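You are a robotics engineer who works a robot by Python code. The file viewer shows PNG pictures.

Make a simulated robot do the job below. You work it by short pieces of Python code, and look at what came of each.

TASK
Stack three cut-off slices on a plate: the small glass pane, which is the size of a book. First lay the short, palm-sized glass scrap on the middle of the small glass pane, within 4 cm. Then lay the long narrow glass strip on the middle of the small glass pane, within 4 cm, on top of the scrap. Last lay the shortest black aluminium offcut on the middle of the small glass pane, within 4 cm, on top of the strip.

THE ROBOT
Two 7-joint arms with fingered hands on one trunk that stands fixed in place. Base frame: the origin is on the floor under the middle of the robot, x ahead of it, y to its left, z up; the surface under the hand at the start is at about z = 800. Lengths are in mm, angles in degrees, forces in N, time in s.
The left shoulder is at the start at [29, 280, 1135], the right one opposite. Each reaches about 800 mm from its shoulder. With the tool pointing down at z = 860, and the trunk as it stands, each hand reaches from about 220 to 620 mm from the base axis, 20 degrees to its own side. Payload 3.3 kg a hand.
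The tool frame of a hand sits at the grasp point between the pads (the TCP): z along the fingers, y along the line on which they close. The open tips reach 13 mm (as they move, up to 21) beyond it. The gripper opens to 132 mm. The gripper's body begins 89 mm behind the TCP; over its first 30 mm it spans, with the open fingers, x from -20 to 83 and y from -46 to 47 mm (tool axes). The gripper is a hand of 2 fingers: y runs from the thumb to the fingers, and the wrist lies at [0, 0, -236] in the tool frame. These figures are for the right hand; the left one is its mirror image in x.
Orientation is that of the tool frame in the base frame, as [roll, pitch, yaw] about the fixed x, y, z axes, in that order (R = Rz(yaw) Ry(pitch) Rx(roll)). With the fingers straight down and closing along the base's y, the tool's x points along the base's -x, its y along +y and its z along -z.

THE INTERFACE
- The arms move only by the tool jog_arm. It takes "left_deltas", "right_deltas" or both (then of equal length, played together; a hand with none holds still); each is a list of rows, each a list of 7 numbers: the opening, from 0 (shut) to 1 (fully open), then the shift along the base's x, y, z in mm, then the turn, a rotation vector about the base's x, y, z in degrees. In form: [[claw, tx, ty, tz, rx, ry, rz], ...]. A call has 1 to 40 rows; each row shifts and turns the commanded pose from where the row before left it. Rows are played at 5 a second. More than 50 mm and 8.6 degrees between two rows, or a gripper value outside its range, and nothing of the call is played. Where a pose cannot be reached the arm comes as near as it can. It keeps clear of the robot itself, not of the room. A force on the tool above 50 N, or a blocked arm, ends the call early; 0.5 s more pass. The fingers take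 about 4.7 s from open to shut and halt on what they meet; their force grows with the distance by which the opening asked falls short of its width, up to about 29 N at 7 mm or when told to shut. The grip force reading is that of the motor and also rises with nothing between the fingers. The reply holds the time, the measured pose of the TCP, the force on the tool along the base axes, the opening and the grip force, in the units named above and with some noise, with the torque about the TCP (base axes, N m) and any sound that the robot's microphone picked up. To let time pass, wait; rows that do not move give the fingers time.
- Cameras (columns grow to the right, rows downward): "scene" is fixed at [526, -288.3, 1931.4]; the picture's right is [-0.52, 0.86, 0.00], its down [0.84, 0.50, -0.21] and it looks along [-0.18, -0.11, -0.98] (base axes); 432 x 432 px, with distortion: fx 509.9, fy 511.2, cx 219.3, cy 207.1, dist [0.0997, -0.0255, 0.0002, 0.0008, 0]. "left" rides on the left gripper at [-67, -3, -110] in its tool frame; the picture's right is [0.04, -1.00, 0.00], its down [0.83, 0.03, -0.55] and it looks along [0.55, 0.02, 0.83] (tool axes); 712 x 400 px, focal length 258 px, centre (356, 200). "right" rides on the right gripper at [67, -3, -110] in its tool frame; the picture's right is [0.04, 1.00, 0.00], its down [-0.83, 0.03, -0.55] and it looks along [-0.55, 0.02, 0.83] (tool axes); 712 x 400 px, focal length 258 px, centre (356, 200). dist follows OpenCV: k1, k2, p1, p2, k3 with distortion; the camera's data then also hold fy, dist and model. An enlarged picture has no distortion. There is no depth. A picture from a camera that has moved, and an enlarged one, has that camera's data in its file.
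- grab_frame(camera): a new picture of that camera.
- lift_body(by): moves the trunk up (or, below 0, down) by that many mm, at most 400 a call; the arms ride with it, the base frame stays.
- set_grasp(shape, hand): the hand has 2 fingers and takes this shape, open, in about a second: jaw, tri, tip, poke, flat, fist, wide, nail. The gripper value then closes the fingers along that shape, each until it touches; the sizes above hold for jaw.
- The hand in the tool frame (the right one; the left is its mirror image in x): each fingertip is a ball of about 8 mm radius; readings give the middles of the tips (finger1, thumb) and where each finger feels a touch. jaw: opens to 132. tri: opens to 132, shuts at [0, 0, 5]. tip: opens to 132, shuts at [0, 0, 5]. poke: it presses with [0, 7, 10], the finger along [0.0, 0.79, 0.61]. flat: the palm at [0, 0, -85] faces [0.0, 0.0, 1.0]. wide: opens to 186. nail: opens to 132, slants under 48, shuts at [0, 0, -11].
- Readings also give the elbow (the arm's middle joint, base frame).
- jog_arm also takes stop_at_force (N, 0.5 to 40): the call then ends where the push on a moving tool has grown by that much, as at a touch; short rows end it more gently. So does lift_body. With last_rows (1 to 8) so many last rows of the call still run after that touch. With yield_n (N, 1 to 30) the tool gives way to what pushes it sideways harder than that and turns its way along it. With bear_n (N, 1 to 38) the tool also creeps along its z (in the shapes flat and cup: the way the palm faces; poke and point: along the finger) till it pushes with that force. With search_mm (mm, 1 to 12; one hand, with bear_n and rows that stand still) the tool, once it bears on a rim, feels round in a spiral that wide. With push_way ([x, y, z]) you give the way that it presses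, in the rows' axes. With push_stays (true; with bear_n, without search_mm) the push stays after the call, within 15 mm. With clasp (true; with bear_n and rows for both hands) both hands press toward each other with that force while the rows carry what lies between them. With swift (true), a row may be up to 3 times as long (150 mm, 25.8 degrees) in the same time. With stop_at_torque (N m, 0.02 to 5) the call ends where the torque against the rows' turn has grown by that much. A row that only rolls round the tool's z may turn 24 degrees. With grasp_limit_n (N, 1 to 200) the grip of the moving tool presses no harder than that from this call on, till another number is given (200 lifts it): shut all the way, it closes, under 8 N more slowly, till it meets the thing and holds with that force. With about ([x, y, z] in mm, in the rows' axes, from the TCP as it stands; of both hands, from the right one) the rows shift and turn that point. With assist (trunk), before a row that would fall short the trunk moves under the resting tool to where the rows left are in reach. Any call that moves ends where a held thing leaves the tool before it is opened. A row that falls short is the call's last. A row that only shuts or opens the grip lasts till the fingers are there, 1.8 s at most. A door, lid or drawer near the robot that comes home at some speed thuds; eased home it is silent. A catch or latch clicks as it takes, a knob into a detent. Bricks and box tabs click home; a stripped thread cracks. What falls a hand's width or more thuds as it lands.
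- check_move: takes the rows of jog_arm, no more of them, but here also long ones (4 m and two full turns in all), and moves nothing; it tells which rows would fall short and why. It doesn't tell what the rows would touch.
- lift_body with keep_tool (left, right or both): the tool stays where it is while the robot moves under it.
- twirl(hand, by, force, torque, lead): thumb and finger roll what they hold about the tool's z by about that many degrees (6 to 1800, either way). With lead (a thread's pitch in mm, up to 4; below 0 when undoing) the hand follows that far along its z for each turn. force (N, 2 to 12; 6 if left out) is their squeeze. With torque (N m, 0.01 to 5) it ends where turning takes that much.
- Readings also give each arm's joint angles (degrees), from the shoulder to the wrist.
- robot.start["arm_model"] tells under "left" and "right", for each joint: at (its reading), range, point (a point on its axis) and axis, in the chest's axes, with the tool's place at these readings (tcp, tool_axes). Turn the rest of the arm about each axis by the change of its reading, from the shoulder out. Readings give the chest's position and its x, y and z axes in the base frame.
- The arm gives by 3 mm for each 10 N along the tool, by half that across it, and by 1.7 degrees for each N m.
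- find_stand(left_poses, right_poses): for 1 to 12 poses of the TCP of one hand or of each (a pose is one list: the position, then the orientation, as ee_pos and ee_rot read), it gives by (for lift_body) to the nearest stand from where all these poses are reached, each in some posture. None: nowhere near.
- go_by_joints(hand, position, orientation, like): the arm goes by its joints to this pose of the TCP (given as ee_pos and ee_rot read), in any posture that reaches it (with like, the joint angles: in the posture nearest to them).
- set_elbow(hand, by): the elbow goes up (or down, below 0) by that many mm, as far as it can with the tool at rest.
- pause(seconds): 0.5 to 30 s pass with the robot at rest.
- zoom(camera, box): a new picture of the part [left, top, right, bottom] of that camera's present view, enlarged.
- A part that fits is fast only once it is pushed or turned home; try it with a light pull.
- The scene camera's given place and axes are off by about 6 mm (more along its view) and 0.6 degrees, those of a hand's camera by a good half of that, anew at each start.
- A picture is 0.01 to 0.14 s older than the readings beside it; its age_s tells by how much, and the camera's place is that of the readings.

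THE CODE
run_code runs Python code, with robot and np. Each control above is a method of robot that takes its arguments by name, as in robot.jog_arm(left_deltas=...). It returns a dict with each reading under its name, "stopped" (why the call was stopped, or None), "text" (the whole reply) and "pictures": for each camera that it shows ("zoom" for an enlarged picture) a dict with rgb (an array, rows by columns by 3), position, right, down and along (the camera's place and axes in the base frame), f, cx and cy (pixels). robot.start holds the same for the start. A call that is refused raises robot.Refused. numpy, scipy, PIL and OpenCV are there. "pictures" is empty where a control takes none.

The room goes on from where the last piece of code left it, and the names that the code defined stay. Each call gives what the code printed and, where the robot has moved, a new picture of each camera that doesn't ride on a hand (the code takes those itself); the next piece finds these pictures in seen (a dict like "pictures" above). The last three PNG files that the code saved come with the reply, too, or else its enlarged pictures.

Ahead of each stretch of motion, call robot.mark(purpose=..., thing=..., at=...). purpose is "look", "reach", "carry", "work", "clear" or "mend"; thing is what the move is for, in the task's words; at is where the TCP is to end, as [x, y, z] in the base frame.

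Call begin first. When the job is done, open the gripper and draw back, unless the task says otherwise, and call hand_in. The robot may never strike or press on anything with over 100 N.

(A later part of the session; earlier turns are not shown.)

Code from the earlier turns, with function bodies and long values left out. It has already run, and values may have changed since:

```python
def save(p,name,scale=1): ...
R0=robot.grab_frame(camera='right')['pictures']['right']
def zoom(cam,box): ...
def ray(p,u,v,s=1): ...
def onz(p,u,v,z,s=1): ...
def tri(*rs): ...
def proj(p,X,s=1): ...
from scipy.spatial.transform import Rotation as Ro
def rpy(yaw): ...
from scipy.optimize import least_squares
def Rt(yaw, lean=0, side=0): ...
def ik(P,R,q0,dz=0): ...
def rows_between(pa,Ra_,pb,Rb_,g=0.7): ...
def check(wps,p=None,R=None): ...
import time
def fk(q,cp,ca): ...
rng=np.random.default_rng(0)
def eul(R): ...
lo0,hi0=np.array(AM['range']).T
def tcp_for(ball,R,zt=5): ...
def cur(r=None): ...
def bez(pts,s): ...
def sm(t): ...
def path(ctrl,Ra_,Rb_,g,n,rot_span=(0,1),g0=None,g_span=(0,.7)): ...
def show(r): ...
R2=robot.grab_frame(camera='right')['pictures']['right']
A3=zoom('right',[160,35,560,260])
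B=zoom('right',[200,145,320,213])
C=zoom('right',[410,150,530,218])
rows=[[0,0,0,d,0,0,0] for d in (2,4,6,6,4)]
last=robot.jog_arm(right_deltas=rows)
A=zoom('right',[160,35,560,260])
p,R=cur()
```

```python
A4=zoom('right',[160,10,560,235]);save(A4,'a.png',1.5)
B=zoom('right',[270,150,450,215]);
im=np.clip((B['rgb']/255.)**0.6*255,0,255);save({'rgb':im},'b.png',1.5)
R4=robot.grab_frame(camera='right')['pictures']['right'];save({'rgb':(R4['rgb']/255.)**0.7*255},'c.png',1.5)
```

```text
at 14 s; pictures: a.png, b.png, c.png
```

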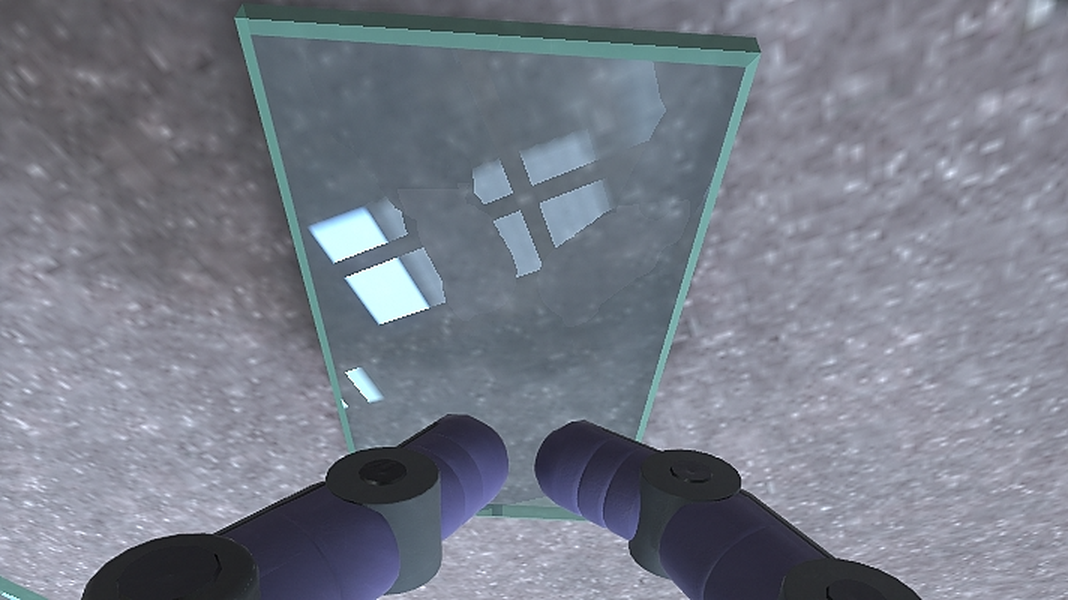

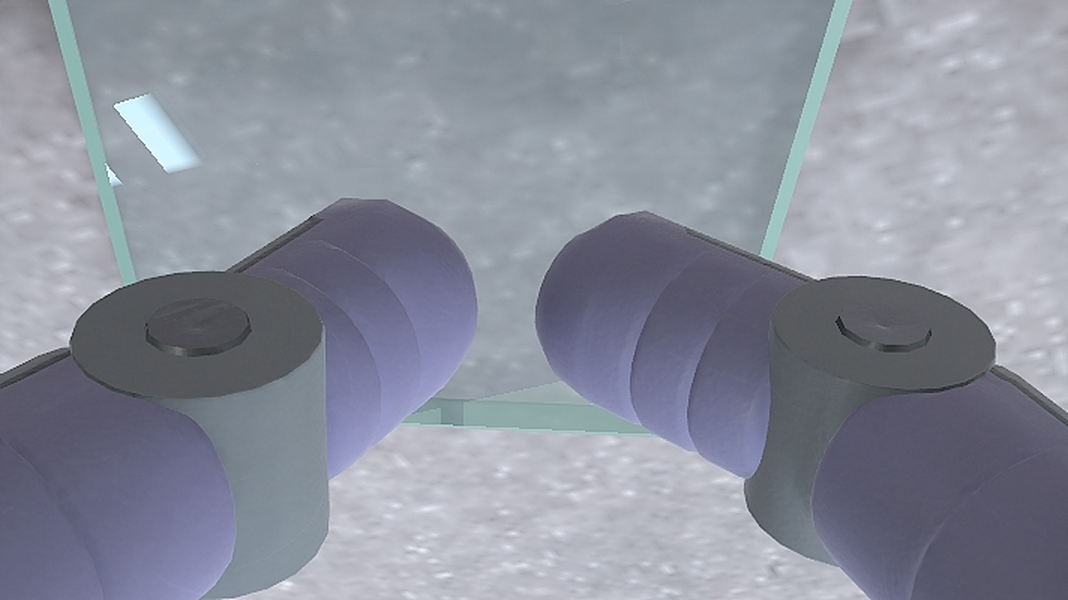

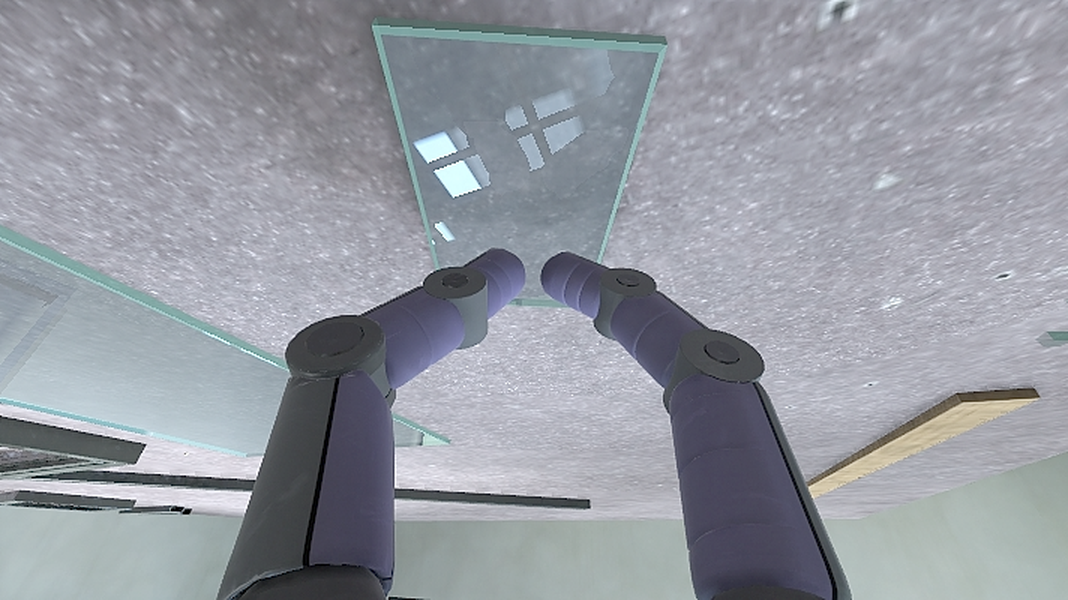

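```python
# camera in tool frame from the start picture
Rs=Ro.from_euler('xyz',robot.start['right_ee_rot'],degrees=True).as_matrix()
CT={'position':np.array([67,-3,-110.]),'right':Rs.T@R0['right'],'down':Rs.T@R0['down'],'along':Rs.T@R0['along'],'f':257.8,'cx':356+4,'cy':200-3}
def onx(u,v,x):
    o,d=ray(CT,u,v,1.5);return o+d*(x-o[0])/d[0]
data={132:[((276,278),(248,355),(-74.8,5)),((798,299),(832,382),(73.6,5))],92:[((327,280),(225,366),(-54.4,4.7)),((767,295),(840,384),(53.9,4.7))],5:[((456,281),(333,338),(-11,4.7)),((628,280),(722,352),(10.5,4.7))]}
for xx in (8,9,10):
  for g,v in data.items():
    for d,m,t in v:
        D=onx(*d,xx)[1:];M=onx(*m,xx+1.3)[1:];t=np.array(t)
        print(xx,g,D,M,'Ld',np.linalg.norm(t-D).round(1),'slant',np.degrees(np.arctan2(*(t-D))).round(0),'Lm',np.linalg.norm(D-M).round(1),np.degrees(np.arctan2(*(D-M))).round(0))
for t in [(235,17),(761,53)]: print(onz(A4,*t,806.3,1.5))
```

```text
8 132 [-75.5 -16.3] [-62.3 -49.1] Ld 21.3 slant 2.0 Lm 35.3 -22.0
8 132 [ 73.2 -17.9] [ 60.8 -51.9] Ld 22.9 slant 1.0 Lm 36.2 20.0
8 92 [-61.2 -16.4] [-64.8 -52.5] Ld 22.2 slant 18.0 Lm 36.3 6.0
8 92 [ 64.9 -16.3] [ 62.2 -52.4] Ld 23.7 slant -28.0 Lm 36.2 4.0
8 5 [-25.2 -14.6] [-47.4 -42.8] Ld 23.9 slant 36.0 Lm 36.0 38.0
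8 5 [ 25.5 -10.6] [ 40.7 -43.4] Ld 21.4 slant -45.0 Lm 36.2 -25.0
9 132 [-74.2 -17.9] [-61.3 -50.2] Ld 22.9 slant -1.0 Lm 34.8 -22.0
9 132 [ 71.9 -19.5] [ 59.7 -52.9] Ld 24.5 slant 4.0 Lm 35.6 20.0
9 92 [-60.2 -18. ] [-63.7 -53.5] Ld 23.5 slant 14.0 Lm 35.7 6.0
9 92 [ 63.8 -17.9] [ 61.  -53.4] Ld 24.7 slant -24.0 Lm 35.6 4.0
9 5 [-24.8 -16.2] [-46.7 -44. ] Ld 25.0 slant 33.0 Lm 35.4 38.0
9 5 [ 25.  -12.3] [ 39.9 -44.6] Ld 22.4 slant -41.0 Lm 35.6 -25.0
10 132 [-73.  -19.5] [-60.3 -51.3] Ld 24.6 slant -4.0 Lm 34.2 -22.0
10 132 [ 70.6 -21. ] [ 58.6 -53.9] Ld 26.2 slant 7.0 Lm 35.0 20.0
10 92 [-59.2 -19.6] [-62.7 -54.5] Ld 24.8 slant 11.0 Lm 35.1 6.0
10 92 [ 62.6 -19.5] [ 59.9 -54.4] Ld 25.7 slant -20.0 Lm 35.0 4.0
10 5 [-24.4 -17.8] [-45.9 -45.2] Ld 26.2 slant 31.0 Lm 34.8 38.0
10 5 [ 24.6 -14. ] [ 39.2 -45.7] Ld 23.4 slant -37.0 Lm 35.0 -25.0
[ 508.1 -444.9  806.3]
[ 539.9 -381.1  806.3]
at 14 s; pictures: none, as the robot has not moved
```

```python
print(R2['position'],A3['position'],R4['position'])
robot.mark(purpose='mend',thing='short, palm-sized glass scrap',at=[582,-441,812])
last=robot.set_grasp(shape='nail',hand='right');show(last)
p,R=cur()
Q=Rt(-26.2,21)
rows=path([p,[582,-441,823]],R,Q,0.58,6)
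c=robot.check_move(right_deltas=rows+[[.58,3,-1,-22,0,0,0]])['text'];print(c)
if c.startswith('every'):
    last=robot.jog_arm(right_deltas=rows);show(last)
R5=robot.grab_frame(camera='right')['pictures']['right'];save({'rgb':(R5['rgb']/255.)**0.7*255},'c.png',1.5)
A5=zoom('right',[160,20,560,245]);save(A5,'a.png',1.5)
```

```text
[ 484.1 -390.4  918.6] [ 488.2 -389.3  890.5] [ 486.8 -391.4  910.7]
t: 15.2
right_ee_pos: [583.3, -434.5, 835.2]
right_ee_rot: [-179.9, 23.1, 154.4]
right_ft_force: [-0.4, 0.3, -0.6]
right_wrist_torque: [0.01, 0.02, 0.02]
right_finger_gap: 125.3
right_gripper_force: 0.0
right_shape: nail
right_fingertips: [[-0.7, 68.0, 7.0], [-0.6, -71.0, 5.7]]
right_joint angles: [-54.9, 146.2, 49.1, 68.1, -64.0, 11.3, 59.6]
right_elbow: [271.0, -424.4, 1137.5]
chest position: [26.2, -1.3, 1029.9]
every row is in reach
right fingertips at the last pose, as now bent (base frame): [[618.0, -379.0, 796.0], [553.0, -509.0, 797.0]]
t: 16.9
right_ee_pos: [581.3, -442.3, 823.4]
right_ee_rot: [-179.8, 21.0, 154.1]
right_ft_force: [-0.5, 0.6, -0.2]
right_wrist_torque: [0.0, 0.03, -0.01]
right_finger_gap: 77.2
right_gripper_force: 0.0
right_shape: nail
right_fingertips: [[0.1, 46.2, 5.0], [-0.3, -46.6, 5.7]]
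right_joint angles: [-58.5, 146.1, 52.8, 62.9, -66.7, 11.6, 55.3]
right_elbow: [277.6, -426.0, 1122.7]
right joints allow a turn about the tool's z of: [120.0, -220.0]
chest position: [26.3, -0.8, 1028.2]
at 17 s; pictures: scene, c.png, a.png
```

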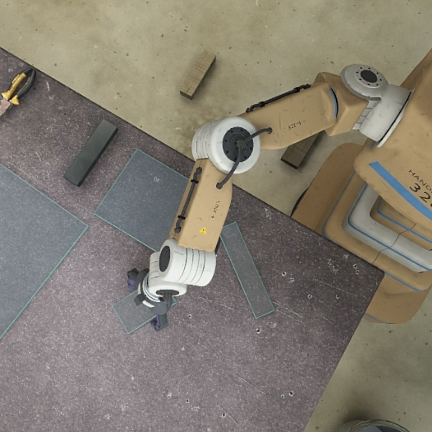

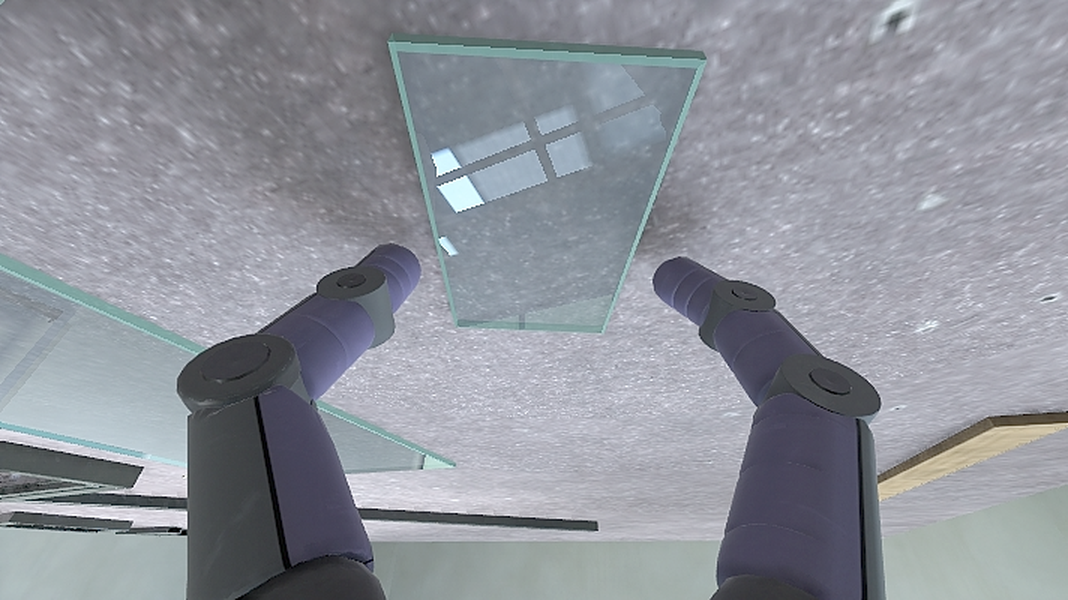

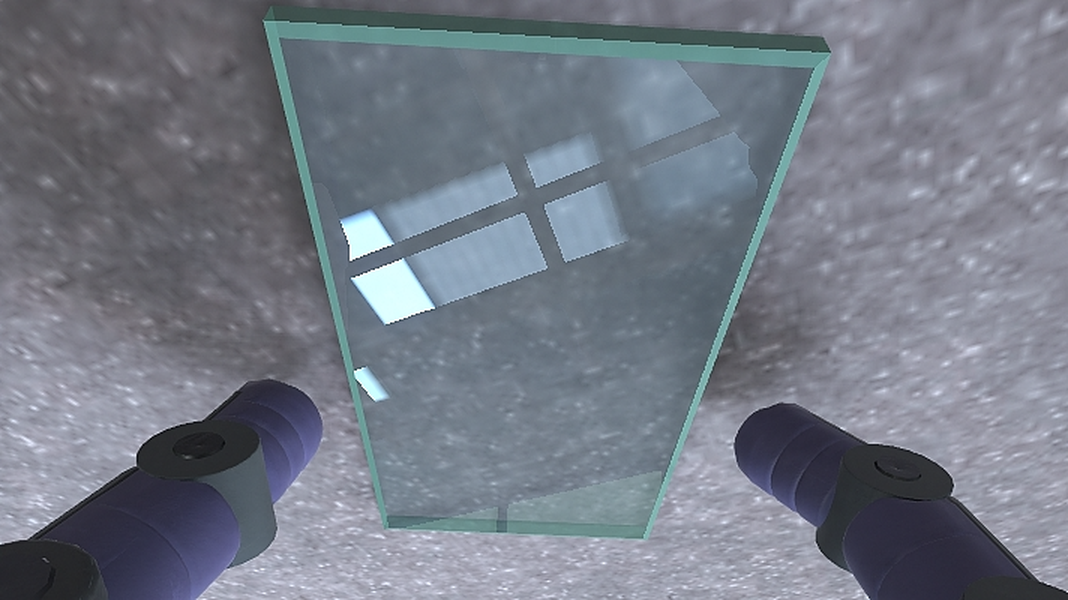

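```python
def cal(pic):
    q=dict(pic);q['position']=pic['position']+6*pic['along']-2.3*pic['right']+1.5*pic['down'];return q
def rect(pic,pts,zs,s=1.5):
    for z in zs:
        P=np.array([onz(cal(pic),*t,z,s) for t in pts])
        print(z,P.mean(0),np.array([np.linalg.norm(P[i]-P[(i+1)%4]) for i in range(4)]),np.array([np.degrees(np.arctan2(*(P[j]-P[i])[1::-1])) for i,j in ((0,3),(1,2),(0,1),(3,2))]))
rect(A5,[(263,19),(831,53),(647,540),(386,528)],(803,804,805,806))
rect(A3,[(236,39),(833,65),(648,522),(383,512)],(804,805,806))
p,R=cur()
def tips(r=None):
    r=r or last;p,R=cur(r)
    T=np.array([p+R@np.array(t) for t in r['right_fingertips']]);print('tips',T.ravel(),'mid',T.mean(0))
    if r.get('right_touch'): print('touch',[None if t is None or len(t)!=3 else p+R@np.array(t) for t in r['right_touch']])
tips()
```

```text
803 [ 584.7 -444.8  803. ] [ 71.9 122.9  71.  122. ] [-26.1 -26.6  63.3  62.6]
804 [ 583.8 -444.4  804. ] [ 71.2 121.6  70.2 120.7] [-26.1 -26.6  63.3  62.6]
805 [ 582.8 -443.9  805. ] [ 70.4 120.3  69.5 119.5] [-26.1 -26.6  63.3  62.6]
806 [ 581.9 -443.5  806. ] [ 69.7 119.   68.8 118.2] [-26.1 -26.6  63.3  62.6]
804 [ 587.4 -437.3  804. ] [ 71.8 122.5  71.2 121.9] [-25.1 -25.4  64.6  64.1]
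805 [ 586.3 -436.8  805. ] [ 71.  121.1  70.4 120.4] [-25.1 -25.4  64.6  64.1]
806 [ 585.2 -436.3  806. ] [ 70.1 119.6  69.5 119. ] [-25.1 -25.4  64.6  64.1]
tips [ 603.1 -401.5  818.5  563.  -485.2  818.3] mid [ 583.  -443.4  818.4]
at 17 s; pictures: none, as the robot has not moved
```

```python
g=0.59
rows=[[g,0,0,-3,0,0,0],[g,0,0,-2,0,0,0]]+[[g,0,0,0,0,0,0]]*6
last=robot.jog_arm(right_deltas=rows,bear_n=3,push_way=[0,0,-1]);show(last);tips()
A6=zoom('right',[160,35,560,260]);save(A6,'a.png',1.5)
```

```text
t: 18.9
right_ee_pos: [581.3, -442.0, 815.6]
right_ee_rot: [179.8, 21.2, 153.8]
right_ft_force: [-1.3, -0.8, 4.4]
right_mean force: [0.15, -0.49, 2.4]
right_wrist_torque: [0.21, -0.06, 0.03]
right_finger_gap: 78.7
right_gripper_force: 0.1
right_shape: nail
right_fingertips: [[-0.6, 45.8, 6.4], [0.5, -48.2, 4.4]]
right_touch: [[4.7, 47.8, 14.2], -]
right_joint angles: [-59.4, 145.5, 52.9, 63.7, -65.5, 10.8, 56.0]
right_elbow: [275.4, -427.0, 1118.1]
right joints allow a turn about the tool's z of: [120.0, -230.0]
chest position: [26.2, -0.4, 1029.4]
tips [ 604.1 -402.1  810.   561.1 -485.8  811.2] mid [ 582.6 -443.9  810.6]
touch [array([ 603. , -399.4,  800.8]), None]
at 19 s; pictures: scene, a.png
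```

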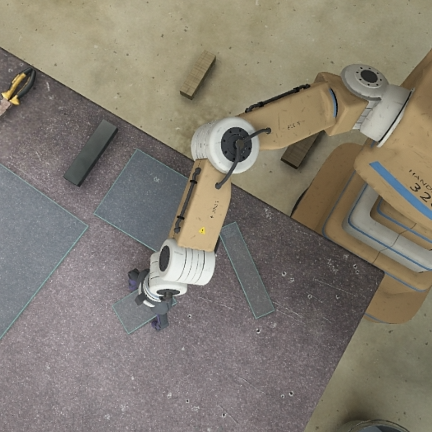

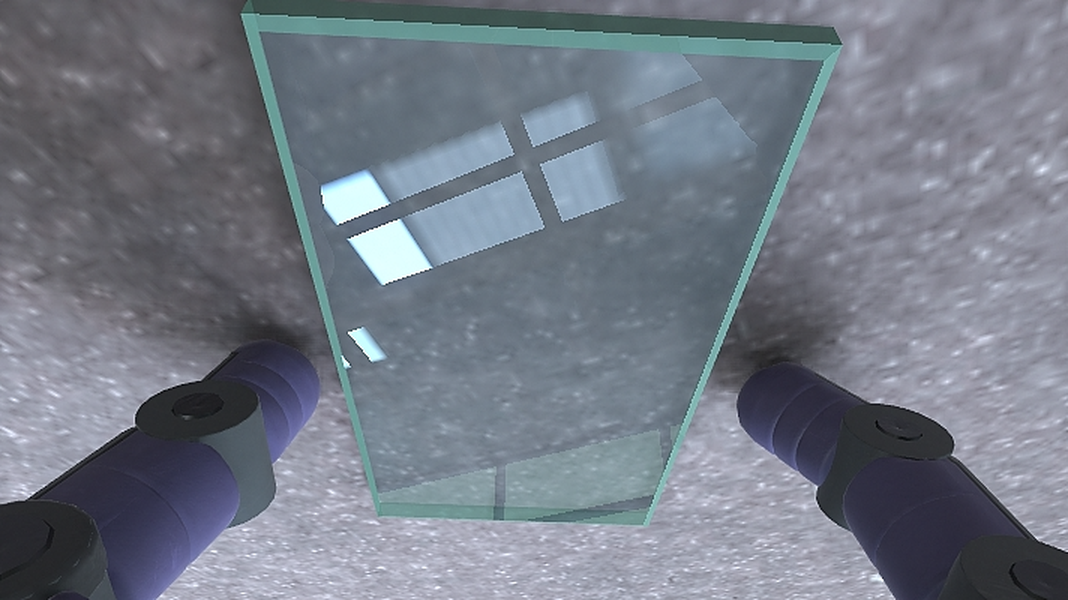

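```python
u=np.array([np.cos(np.radians(-26.3)),np.sin(np.radians(-26.3)),0])
rows=[[0.53,0,0,0,*(u*0.25)]]*3+[[0.53,0,0,0,0,0,0]]*5
last=robot.jog_arm(right_deltas=[[float(x) for x in r] for r in rows],bear_n=8,push_way=[0,0,-1]);show(last);tips()
A6=zoom('right',[200,120,520,240]);save({'rgb':(A6['rgb']/255.)**0.7*255},'a.png',1.5)
b=zoom('scene',[120,262,180,335]);save({'rgb':(b['rgb']/255.)**0.7*255},'b.png',2)
```

```text
t: 20.9
right_ee_pos: [581.7, -442.4, 815.0]
right_ee_rot: [179.6, 20.9, 153.7]
right_ft_force: [-0.1, -0.6, -0.3]
right_mean force: [0.85, -1.52, 6.91]
right_wrist_torque: [0.06, 0.0, 0.0]
right_finger_gap: 70.0
right_gripper_force: 0.1
right_shape: nail
right_fingertips: [[-0.6, 43.7, 4.0], [0.5, -44.9, 3.9]]
right_joint angles: [-59.4, 145.5, 52.7, 63.3, -65.4, 11.3, 55.7]
right_elbow: [278.2, -427.7, 1118.1]
right joints allow a turn about the tool's z of: [120.0, -230.0]
chest position: [25.7, -0.5, 1028.6]
stopped in row 8 (right hand): the held thing left the tool; the commanded pose is now the measured one
tips [ 602.8 -404.   811.8  562.7 -483.1  810.9] mid [ 582.8 -443.6  811.3]
at 21 s; pictures: scene, a.png, b.png
```

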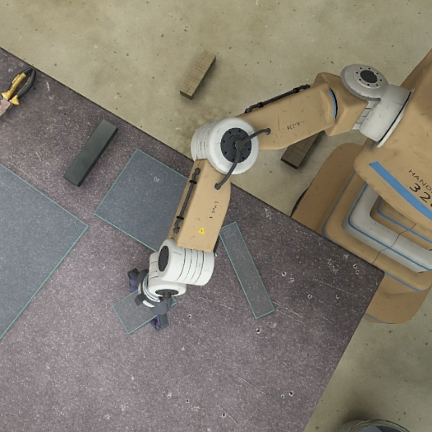

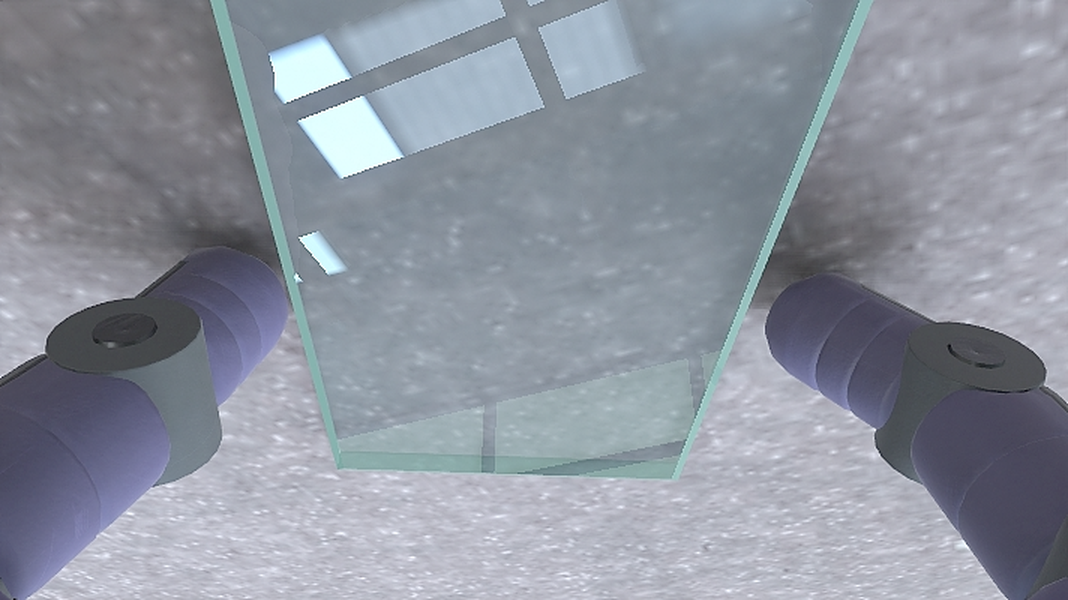

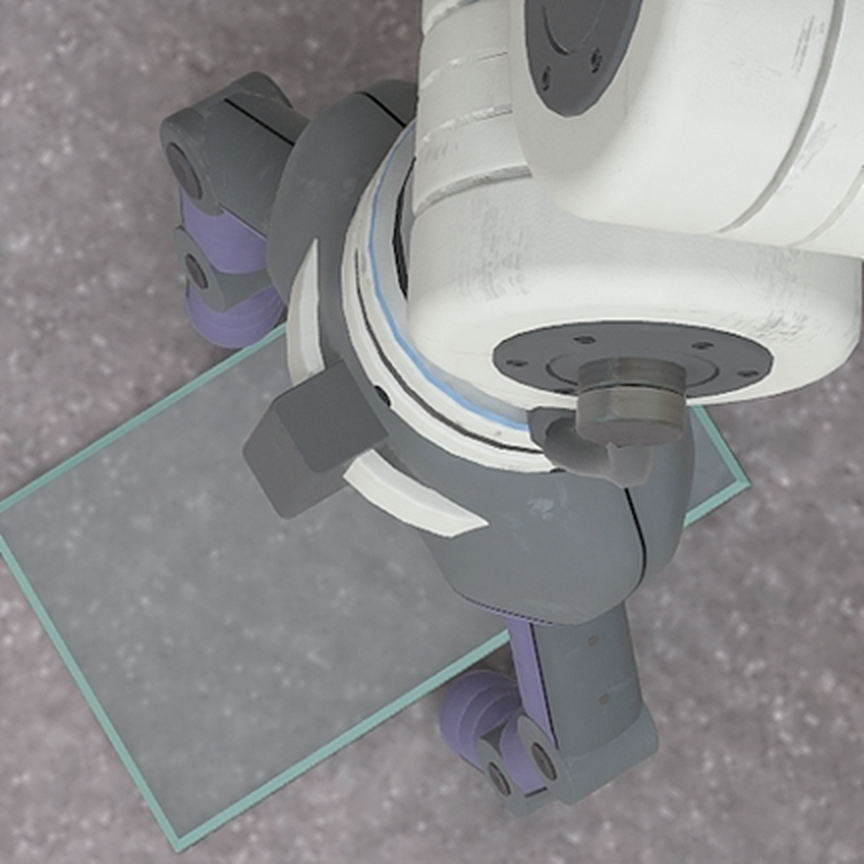

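```python
rows=[[0.53,0,0,0,0,0,0]]*3+[[0.47,0,0,0,0,0,0]]*6
last=robot.jog_arm(right_deltas=rows,bear_n=7,push_way=[0,0,-1]);show(last);tips()
A6=zoom('right',[200,120,520,240]);save({'rgb':(A6['rgb']/255.)**0.7*255},'a.png',1.5)
R6=robot.grab_frame(camera='right')['pictures']['right'];save({'rgb':(R6['rgb']/255.)**0.7*255},'c.png',1.5)
```

```text
t: 23.0
right_ee_pos: [582.5, -442.1, 813.1]
right_ee_rot: [179.7, 21.0, 153.9]
right_ft_force: [2.3, 0.4, 7.0]
right_mean force: [0.46, -0.32, 6.09]
right_wrist_torque: [-0.11, 0.04, 0.02]
right_finger_gap: 65.4
right_gripper_force: 9.3
right_shape: nail
right_fingertips: [[-0.3, 34.7, 1.2], [0.1, -34.2, 0.3]]
right_touch: [[-0.1, 32.8, 9.3], [1.8, -34.6, 7.7]]
right_joint angles: [-59.8, 145.6, 52.7, 63.4, -65.0, 11.0, 56.0]
right_elbow: [277.9, -428.3, 1115.7]
right joints allow a turn about the tool's z of: [120.0, -230.0]
chest position: [24.9, 0.1, 1029.3]
tips [ 598.3 -411.2  812.3  567.5 -472.8  812.6] mid [ 582.9 -442.   812.4]
touch [array([ 600. , -414.1,  804.6]), array([ 568.3, -473.6,  805.1])]
at 23 s; pictures: scene, a.png, c.png
```

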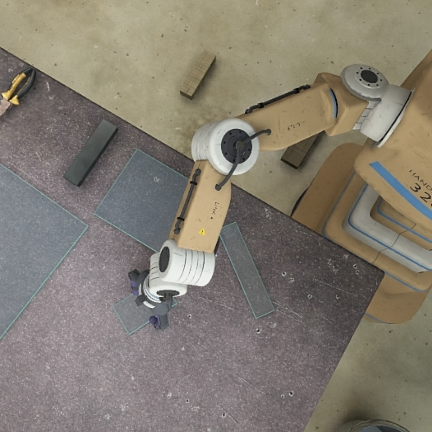

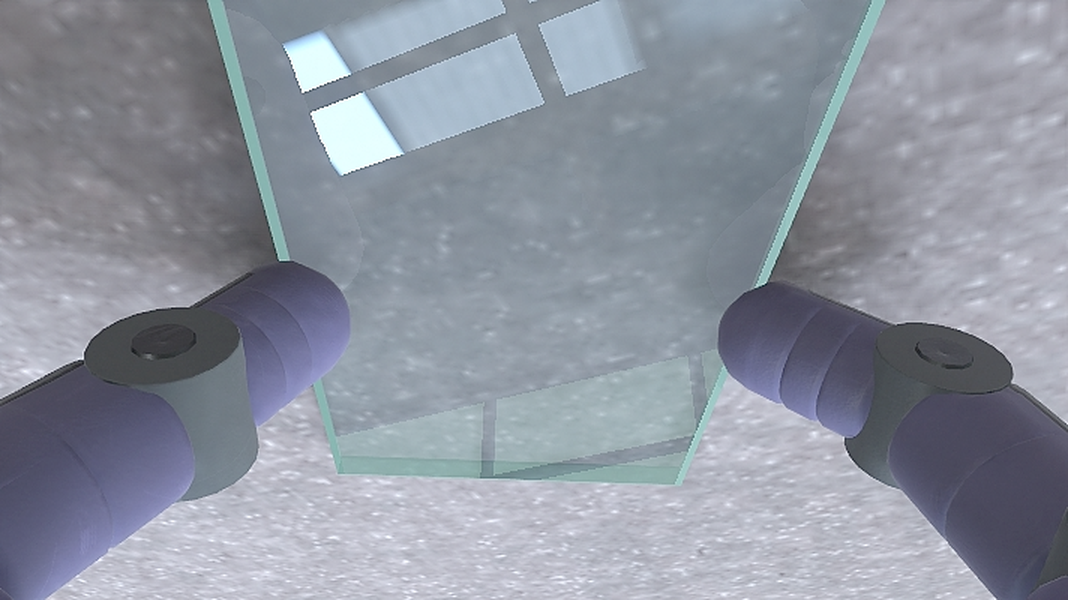

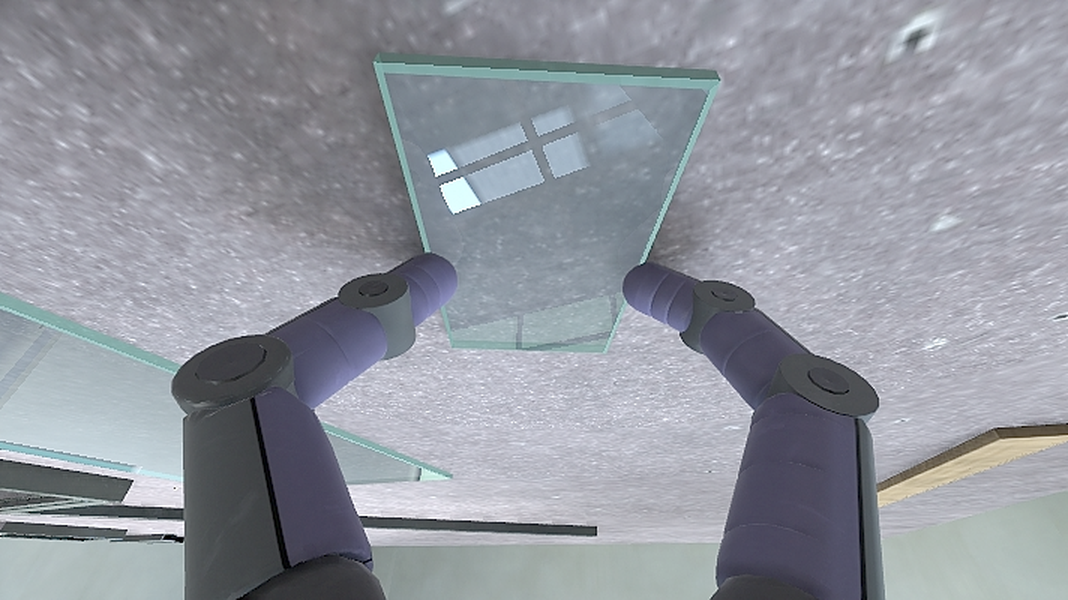

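```python
robot.mark(purpose='carry',thing='short, palm-sized glass scrap',at=[384,-530,818])
rows=[[0.47,0,0,d,0,0,0] for d in (0.5,1,1.5,2,2.5,2.5)]
last=robot.jog_arm(right_deltas=rows,grasp_limit_n=5);show(last);tips()
A6=zoom('right',[160,35,560,260]);save({'rgb':(A6['rgb']/255.)**0.7*255},'a.png',1.5)
```

```text
t: 24.6
right_ee_pos: [580.7, -442.5, 819.0]
right_ee_rot: [179.6, 20.8, 153.8]
right_ft_force: [0.5, -0.6, -0.5]
right_wrist_torque: [-0.02, -0.01, 0.01]
right_finger_gap: 63.9
right_gripper_force: 0.1
right_shape: nail
right_fingertips: [[-0.2, 34.1, -1.0], [0.2, -35.3, -1.2]]
right_joint angles: [-58.8, 145.6, 52.5, 63.3, -65.7, 11.8, 55.6]
right_elbow: [276.3, -425.8, 1122.1]
right joints allow a turn about the tool's z of: [120.0, -230.0]
chest position: [26.4, -0.5, 1028.6]
stopped in row 6 (right hand): the held thing left the tool; the commanded pose is now the measured one
tips [ 595.5 -411.8  820.2  564.6 -473.9  819.8] mid [ 580.1 -442.9  820. ]
at 25 s; pictures: scene, a.png
```

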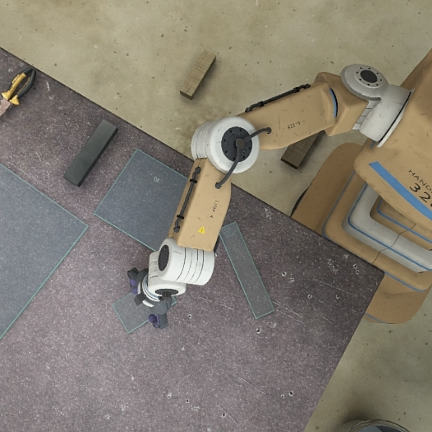

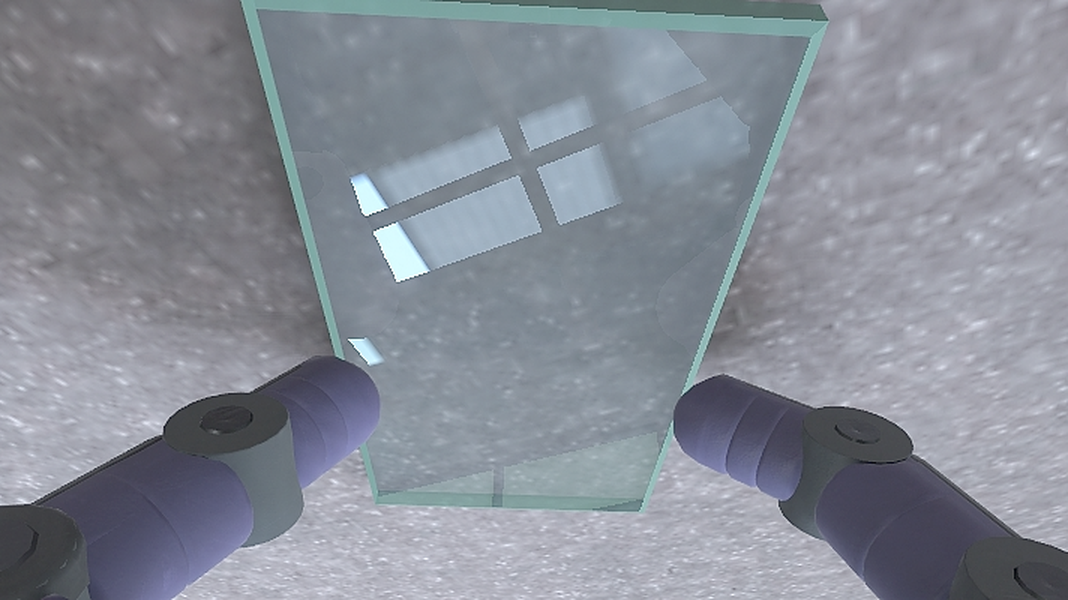

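```python
def chest(dz):
    a=0.0484+(-dz/105)*0.0541
    return np.array([14.2+(-dz/105)*10.5,-0.7,1135.6+dz]),[[np.cos(a),0,-np.sin(a)],[0,1,0],[np.sin(a),0,np.cos(a)]]
lo,hi=lo0+1.2,hi0-1.2
def ik(P,R,q0,dz=-105,w=0.002):
    cp,ca=chest(dz);P=np.array(P,float)
    def res(q):
        p,Rq,_=fk(q,cp,ca)
        return np.r_[p+OFF-P,600*Ro.from_matrix(Rq@R.T).as_rotvec(),w*(q-q0)]
    s=least_squares(res,np.clip(q0,lo+.01,hi-.01),bounds=(lo,hi),max_nfev=60)
    return s.x,np.linalg.norm(s.fun[:6])
qn=np.array(last['right_joint angles']);p,R=cur()
OFF=p-fk(qn,*chest(-105))[0];print(OFF)
qB1=np.array([101.4,8.7,140,40,38,40,134.6]);qB2=np.array([98,17.7,-140,30,-50.8,38,55])
def maxx(y,R,q0,dz):
    a,b=380,640
    for i in range(7):
        m=(a+b)/2
        if ik([m,y,813],R,q0,dz)[1]<0.5:a=m
        else:b=m
    return round(a)
for dz in (0,-50,-105,-160):
    print(dz,'A',[(y,maxx(y,Rt(-26,0),qn,dz)) for y in (-350,-400,-450,-500,-550,-600)])
    print(dz,'B',[(y,maxx(y,Rt(-26,0),qB2,dz)) for y in (-350,-400,-450,-500,-550,-600)])
for lean in (4,8,12): print(lean,'A',[(y,maxx(y,Rt(-10,lean),qn,-105)) for y in (-350,-400,-450,-500,-550,-600)])
```

```text
[ 3.1 -0.8 -5.9]
0 A [(-350, 443), (-400, 463), (-450, 471), (-500, 471), (-550, 461), (-600, 437)]
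0 B [(-350, 547), (-400, 536), (-450, 522), (-500, 502), (-550, 473), (-600, 439)]
-50 A [(-350, 469), (-400, 486), (-450, 490), (-500, 486), (-550, 478), (-600, 475)]
-50 B [(-350, 549), (-400, 538), (-450, 522), (-500, 502), (-550, 473), (-600, 435)]
-105 A [(-350, 471), (-400, 486), (-450, 488), (-500, 482), (-550, 469), (-600, 465)]
-105 B [(-350, 545), (-400, 532), (-450, 516), (-500, 494), (-550, 463), (-600, 417)]
-160 A [(-350, 453), (-400, 467), (-450, 471), (-500, 467), (-550, 453), (-600, 441)]
-160 B [(-350, 532), (-400, 518), (-450, 498), (-500, 457), (-550, 380), (-600, 380)]
4 A [(-350, 492), (-400, 508), (-450, 512), (-500, 504), (-550, 494), (-600, 516)]
8 A [(-350, 514), (-400, 530), (-450, 532), (-500, 526), (-550, 518), (-600, 534)]
12 A [(-350, 534), (-400, 551), (-450, 555), (-500, 549), (-550, 542), (-600, 551)]
at 25 s; pictures: none, as the robot has not moved
```

```python
F=zoom('right',[215,150,365,235]);save({'rgb':(F['rgb']/255.)**0.6*255},'a.png',1.5)
G=zoom('right',[375,150,525,235]);save({'rgb':(G['rgb']/255.)**0.6*255},'b.png',1.5)
R7=robot.grab_frame(camera='right');print(R7['text']);R7=R7['pictures']['right'];save({'rgb':(R7['rgb']/255.)**0.7*255},'c.png',1.5)
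```

```text
taken
at 25 s; pictures: a.png, b.png, c.png
```

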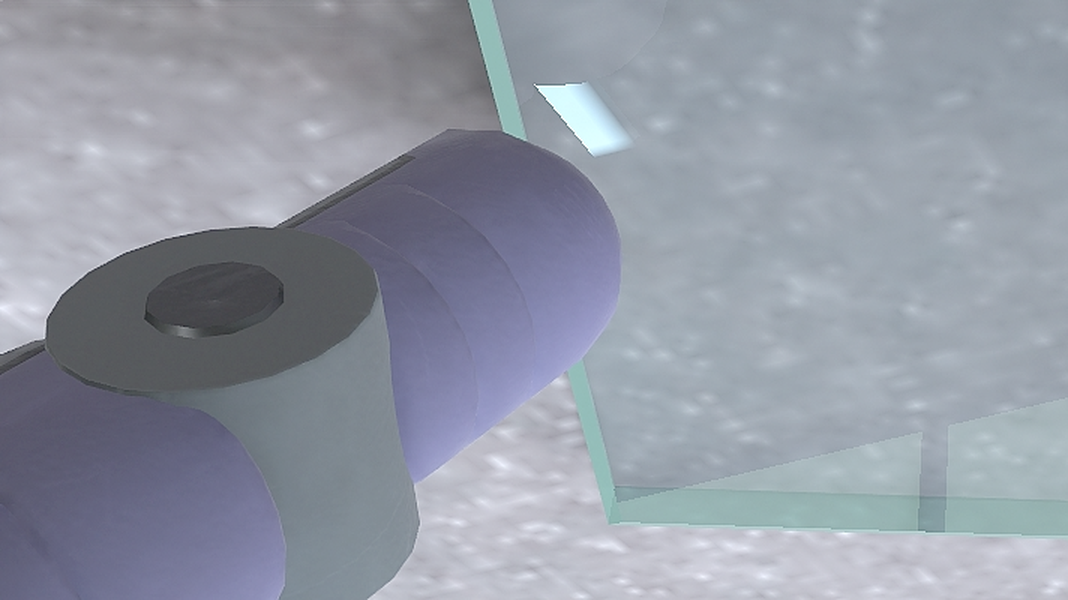

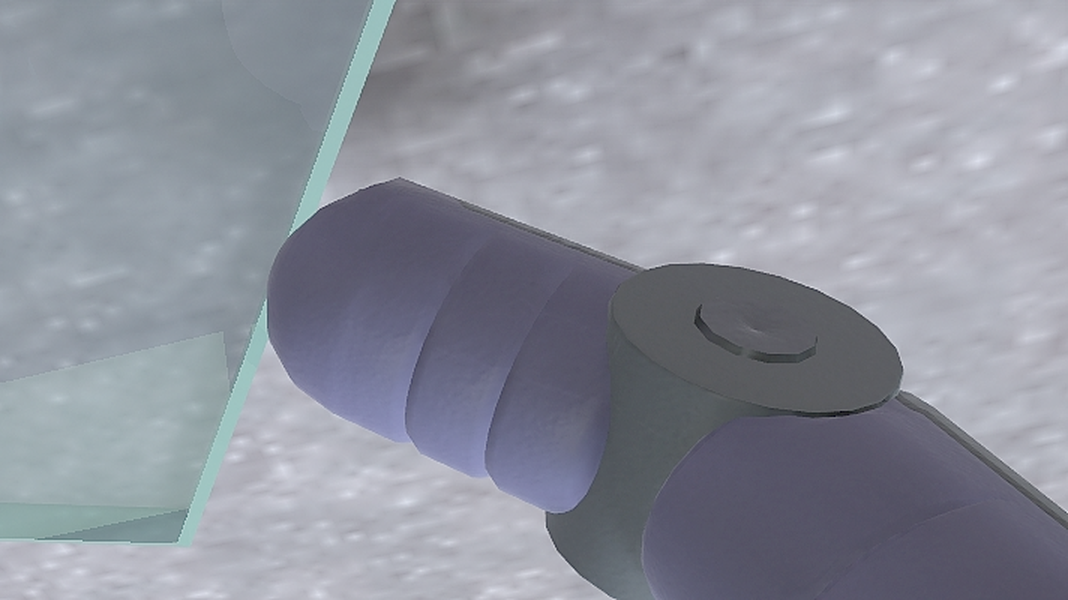

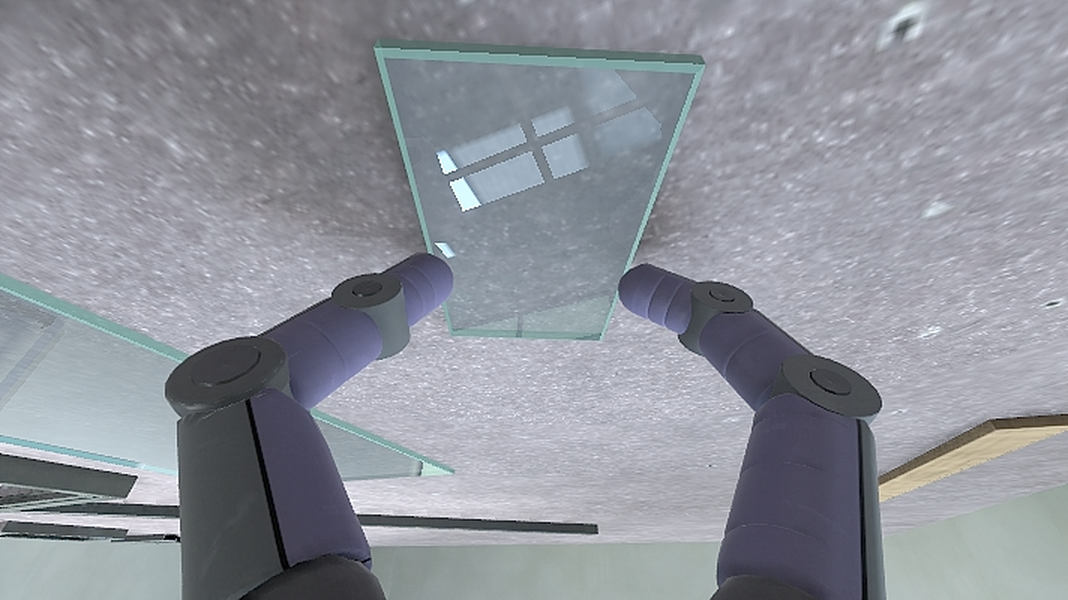

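```python
CT={'position':np.array([67,-3,-110.]),'right':Rs.T@R0['right'],'down':Rs.T@R0['down'],'along':Rs.T@R0['along'],'f':257.8,'cx':356,'cy':200}
CT=cal(CT)
def onx(u,v,x,pic=None):
    c=dict(CT)
    if pic is not None: c.update(f=pic['f'],cx=pic['cx'],cy=pic['cy'])
    o,d=ray(c,u,v,1.5);return o+d*(x-o[0])/d[0]
data[77]=[((351,281),(238,361),(-46.6,5)),((745,294),(830,381),(46.2,5))]
data['n65held']=[((373,289),(232,362),(-34.2,.5)),((725,295),(828,381),(34.7,.9))]
data['n64']=[((367,289),(226,363),(-35.3,-1)),((722,295),(830,382),(34.1,-1))]
for xx in (6,8):
  for g,v in data.items():
    for d,m,t in v:
        D=onx(*d,xx)[1:];M=onx(*m,xx+1.3)[1:];t=np.array(t)
        print(xx,g,D,M,'Ld',np.linalg.norm(t-D).round(1),'slant',np.degrees(np.arctan2(*(t-D))).round(0),'Lm',np.linalg.norm(D-M).round(1),np.degrees(np.arctan2(*(D-M))).round(0))
for x in (0,2,4,6): print(x,onx(400,178,x,G),onx(448,129,x,F))
print(onx(268,300,0,G),onx(621,260,0,F))
```

```text
6 132 [-74.1 -13.9] [-61.4 -46.4] Ld 18.9 slant -2.0 Lm 34.9 -21.0
6 132 [ 70.7 -15.4] [ 57.8 -49.1] Ld 20.6 slant 8.0 Lm 36.0 21.0
6 92 [-60.1 -14.1] [-63.8 -49.7] Ld 19.6 slant 17.0 Lm 35.9 6.0
6 92 [ 62.7 -13.9] [ 59.2 -49.6] Ld 20.6 slant -25.0 Lm 35.9 6.0
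6 5 [-25.1 -12.2] [-46.9 -40.2] Ld 22.0 slant 40.0 Lm 35.5 38.0
6 5 [24.4 -8.2] [ 38.5 -40.8] Ld 19.0 slant -47.0 Lm 35.5 -23.0
6 77 [-53.6 -14.1] [-62.2 -48.2] Ld 20.4 slant 20.0 Lm 35.2 14.0
6 77 [ 56.5 -13.7] [ 57.6 -48.8] Ld 21.4 slant -29.0 Lm 35.1 -2.0
6 n65held [-46.3 -17.8] [-63.2 -48.6] Ld 21.9 slant 33.0 Lm 35.1 29.0
6 n65held [ 50.4 -14.7] [ 57.2 -48.8] Ld 22.1 slant -45.0 Lm 34.8 -11.0
6 n64 [-47.8 -17.9] [-64.2 -48.9] Ld 21.1 slant 36.0 Lm 35.0 28.0
6 n64 [ 49.5 -14.7] [ 57.4 -49.1] Ld 20.6 slant -48.0 Lm 35.3 -13.0
8 132 [-71.6 -17.2] [-59.3 -48.6] Ld 22.4 slant -8.0 Lm 33.7 -21.0
8 132 [ 68.  -18.6] [ 55.5 -51.1] Ld 24.3 slant 13.0 Lm 34.8 21.0
8 92 [-58.2 -17.3] [-61.7 -51.8] Ld 22.3 slant 10.0 Lm 34.6 6.0
8 92 [ 60.3 -17.1] [ 56.8 -51.6] Ld 22.8 slant -16.0 Lm 34.7 6.0
8 5 [-24.4 -15.5] [-45.4 -42.6] Ld 24.2 slant 33.0 Lm 34.3 38.0
8 5 [ 23.3 -11.7] [ 36.9 -43.1] Ld 20.8 slant -38.0 Lm 34.3 -23.0
8 77 [-51.8 -17.4] [-60.2 -50.3] Ld 23.0 slant 13.0 Lm 34.0 14.0
8 77 [ 54.3 -17. ] [ 55.3 -50.9] Ld 23.5 slant -20.0 Lm 33.9 -2.0
8 n65held [-44.8 -21. ] [-61.1 -50.6] Ld 23.9 slant 26.0 Lm 33.9 29.0
8 n65held [ 48.4 -17.9] [ 54.9 -50.9] Ld 23.3 slant -36.0 Lm 33.6 -11.0
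8 n64 [-46.3 -21.1] [-62. -51.] Ld 22.9 slant 29.0 Lm 33.8 28.0
8 n64 [ 47.6 -17.9] [ 55.1 -51.2] Ld 21.7 slant -39.0 Lm 34.1 -13.0
0 [ 0.  36.6 14.6] [  0.  -43.9  16.1]
2 [ 2.  35.3 10.7] [  2.  -42.7  12.2]
4 [ 4.  34.   6.8] [  4.  -41.4   8.3]
6 [ 6.  32.6  3. ] [  6.  -40.2   4.4]
[ 0.  23.5 -3.6] [  0.  -28.   -1.9]
at 25 s; pictures: none, as the robot has not moved
```

```python
def ik(P,R,q0,dz=-105,w=0.0005,n=200):
    cp,ca=chest(dz);P=np.array(P,float)
    def res(q):
        p,Rq,_=fk(q,cp,ca)
        return np.r_[p+OFF-P,1500*Ro.from_matrix(Rq@R.T).as_rotvec(),w*(q-q0)]
    s=least_squares(res,np.clip(q0,lo+.01,hi-.01),bounds=(lo,hi),max_nfev=n)
    return s.x,np.linalg.norm(s.fun[:6])
t=time.time()
for dz in (-105,-150):
    sols=[]
    for k in range(40):
        q,e=ik([583,-443,814],Rt(63.7,0),rng.uniform(lo,hi),dz);sols.append((e,q))
    sols.sort(key=lambda a:a[0])
    for e,q in sols[:14]: print(dz,round(e,1),q,fk(q,*chest(dz))[2][3])
print(time.time()-t)
p,R=cur()
for x in (583,575,565,555):
    print(x,check([([x,-443,814],Rt(63.7,0))],p,R).split('\n')[0])
```

```text
-105 0.7 [  92.7   16.7    0.9   11.6   -0.1  -98.7 -170.4] [ 320.7 -364.2 1043.7]
-105 5.0 [ 92.7  14.4  -2.6  11.5  21.5 -99.1 170.8] [ 324.3 -351.1 1043.5]
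-105 5.0 [ 92.7  14.4  -2.6  11.5  21.5 -99.1 170.8] [ 324.3 -351.1 1043.5]
-105 5.0 [ 92.7  14.4  -2.6  11.5  21.5 -99.1 170.8] [ 324.3 -351.1 1043.5]
-105 5.0 [ 92.7  14.4  -2.6  11.5  21.5 -99.1 170.8] [ 324.3 -351.1 1043.5]
-105 5.0 [ 92.7  14.4  -2.6  11.5  21.5 -99.1 170.8] [ 324.3 -351.1 1043.5]
-105 5.0 [ 92.7  14.4  -2.6  11.5  21.5 -99.1 170.8] [ 324.3 -351.1 1043.5]
-105 5.0 [ 92.7  14.4  -2.6  11.5  21.5 -99.1 170.8] [ 324.3 -351.1 1043.5]
-105 5.0 [ 92.7  14.4  -2.6  11.5  21.5 -99.1 170.8] [ 324.3 -351.1 1043.5]
-105 46.8 [115.7  14.7 145.8  36.   64.   59.5  61. ] [ 309.6 -369.2 1103.4]
-105 46.8 [115.7  14.7 145.8  36.   64.   59.5  61. ] [ 309.6 -369.2 1103.4]
-105 46.8 [115.7  14.7 145.8  36.   64.   59.5  60.9] [ 309.6 -369.2 1103.4]
-105 46.8 [115.7  14.7 145.8  36.   64.   59.5  60.9] [ 309.6 -369.2 1103.4]
-105 46.8 [115.7  14.7 145.8  36.   64.   59.5  61. ] [ 309.6 -369.2 1103.4]
-150 0.4 [  98.8   16.9   -0.5   11.6   -0.1 -103.3 -170.5] [ 323.  -364.2 1021.9]
-150 0.4 [  98.8   16.9   -0.5   11.6   -0.1 -103.3 -170.5] [ 323.  -364.2 1021.9]
-150 0.4 [  98.8   16.9   -0.5   11.6   -0.1 -103.3 -170.5] [ 323.  -364.2 1021.9]
-150 0.4 [  98.8   16.9   -0.5   11.6   -0.1 -103.3 -170.5] [ 323.  -364.2 1021.9]
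-150 0.4 [  98.8   16.9   -0.5   11.6   -0.1 -103.3 -170.5] [ 323.  -364.2 1021.9]
-150 4.5 [  98.7   14.7   -5.4   11.5   21.2 -104.   170.8] [ 326.6 -351.4 1021.3]
-150 4.5 [  98.7   14.7   -5.4   11.5   21.2 -104.   170.8] [ 326.6 -351.4 1021.3]
-150 4.5 [  98.7   14.7   -5.4   11.5   21.2 -104.   170.8] [ 326.6 -351.4 1021.3]
-150 4.5 [  98.7   14.7   -5.4   11.5   21.2 -104.   170.8] [ 326.6 -351.4 1021.3]
-150 4.5 [  98.7   14.7   -5.4   11.5   21.2 -104.   170.8] [ 326.6 -351.4 1021.3]
-150 4.5 [  98.7   14.7   -5.4   11.5   21.2 -104.   170.8] [ 326.6 -351.4 1021.3]
-150 4.5 [  98.7   14.7   -5.4   11.5   21.2 -104.   170.8] [ 326.6 -351.4 1021.3]
-150 4.5 [  98.7   14.7   -5.4   11.5   21.2 -104.   170.8] [ 326.6 -351.4 1021.3]
-150 4.5 [  98.7   14.7   -5.4   11.5   21.2 -104.   170.8] [ 326.6 -351.4 1021.3]
3.4321181774139404
583 right hand would fall short: row 1 (row 1: joint 1, 2 at its end (1 is at the shoulder); short by 6.0 mm and 66.0 degrees; the last pose is in reach with the trunk moved by -50.0 mm; with assist the robot looks for a place from which the rows are in reach)
575 right hand would fall short: row 1 (row 1: joint 1, 2 at its end (1 is at the shoulder); short by 4.0 mm and 66.0 degrees; another posture of the arm reaches the last pose; with assist the robot looks for a place from which the rows are in reach)
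565 right hand would fall short: row 1 (row 1: joint 1, 2 at its end (1 is at the shoulder); short by 9.0 mm and 61.0 degrees; another posture of the arm reaches the last pose; with assist the robot looks for a place from which the rows are in reach)
555 right hand would fall short: row 1 (row 1: joint 1, 2 at its end (1 is at the shoulder); short by 15.0 mm and 58.0 degrees; another posture of the arm reaches the last pose; with assist the robot looks for a place from which the rows are in reach)
at 25 s; pictures: scene
```

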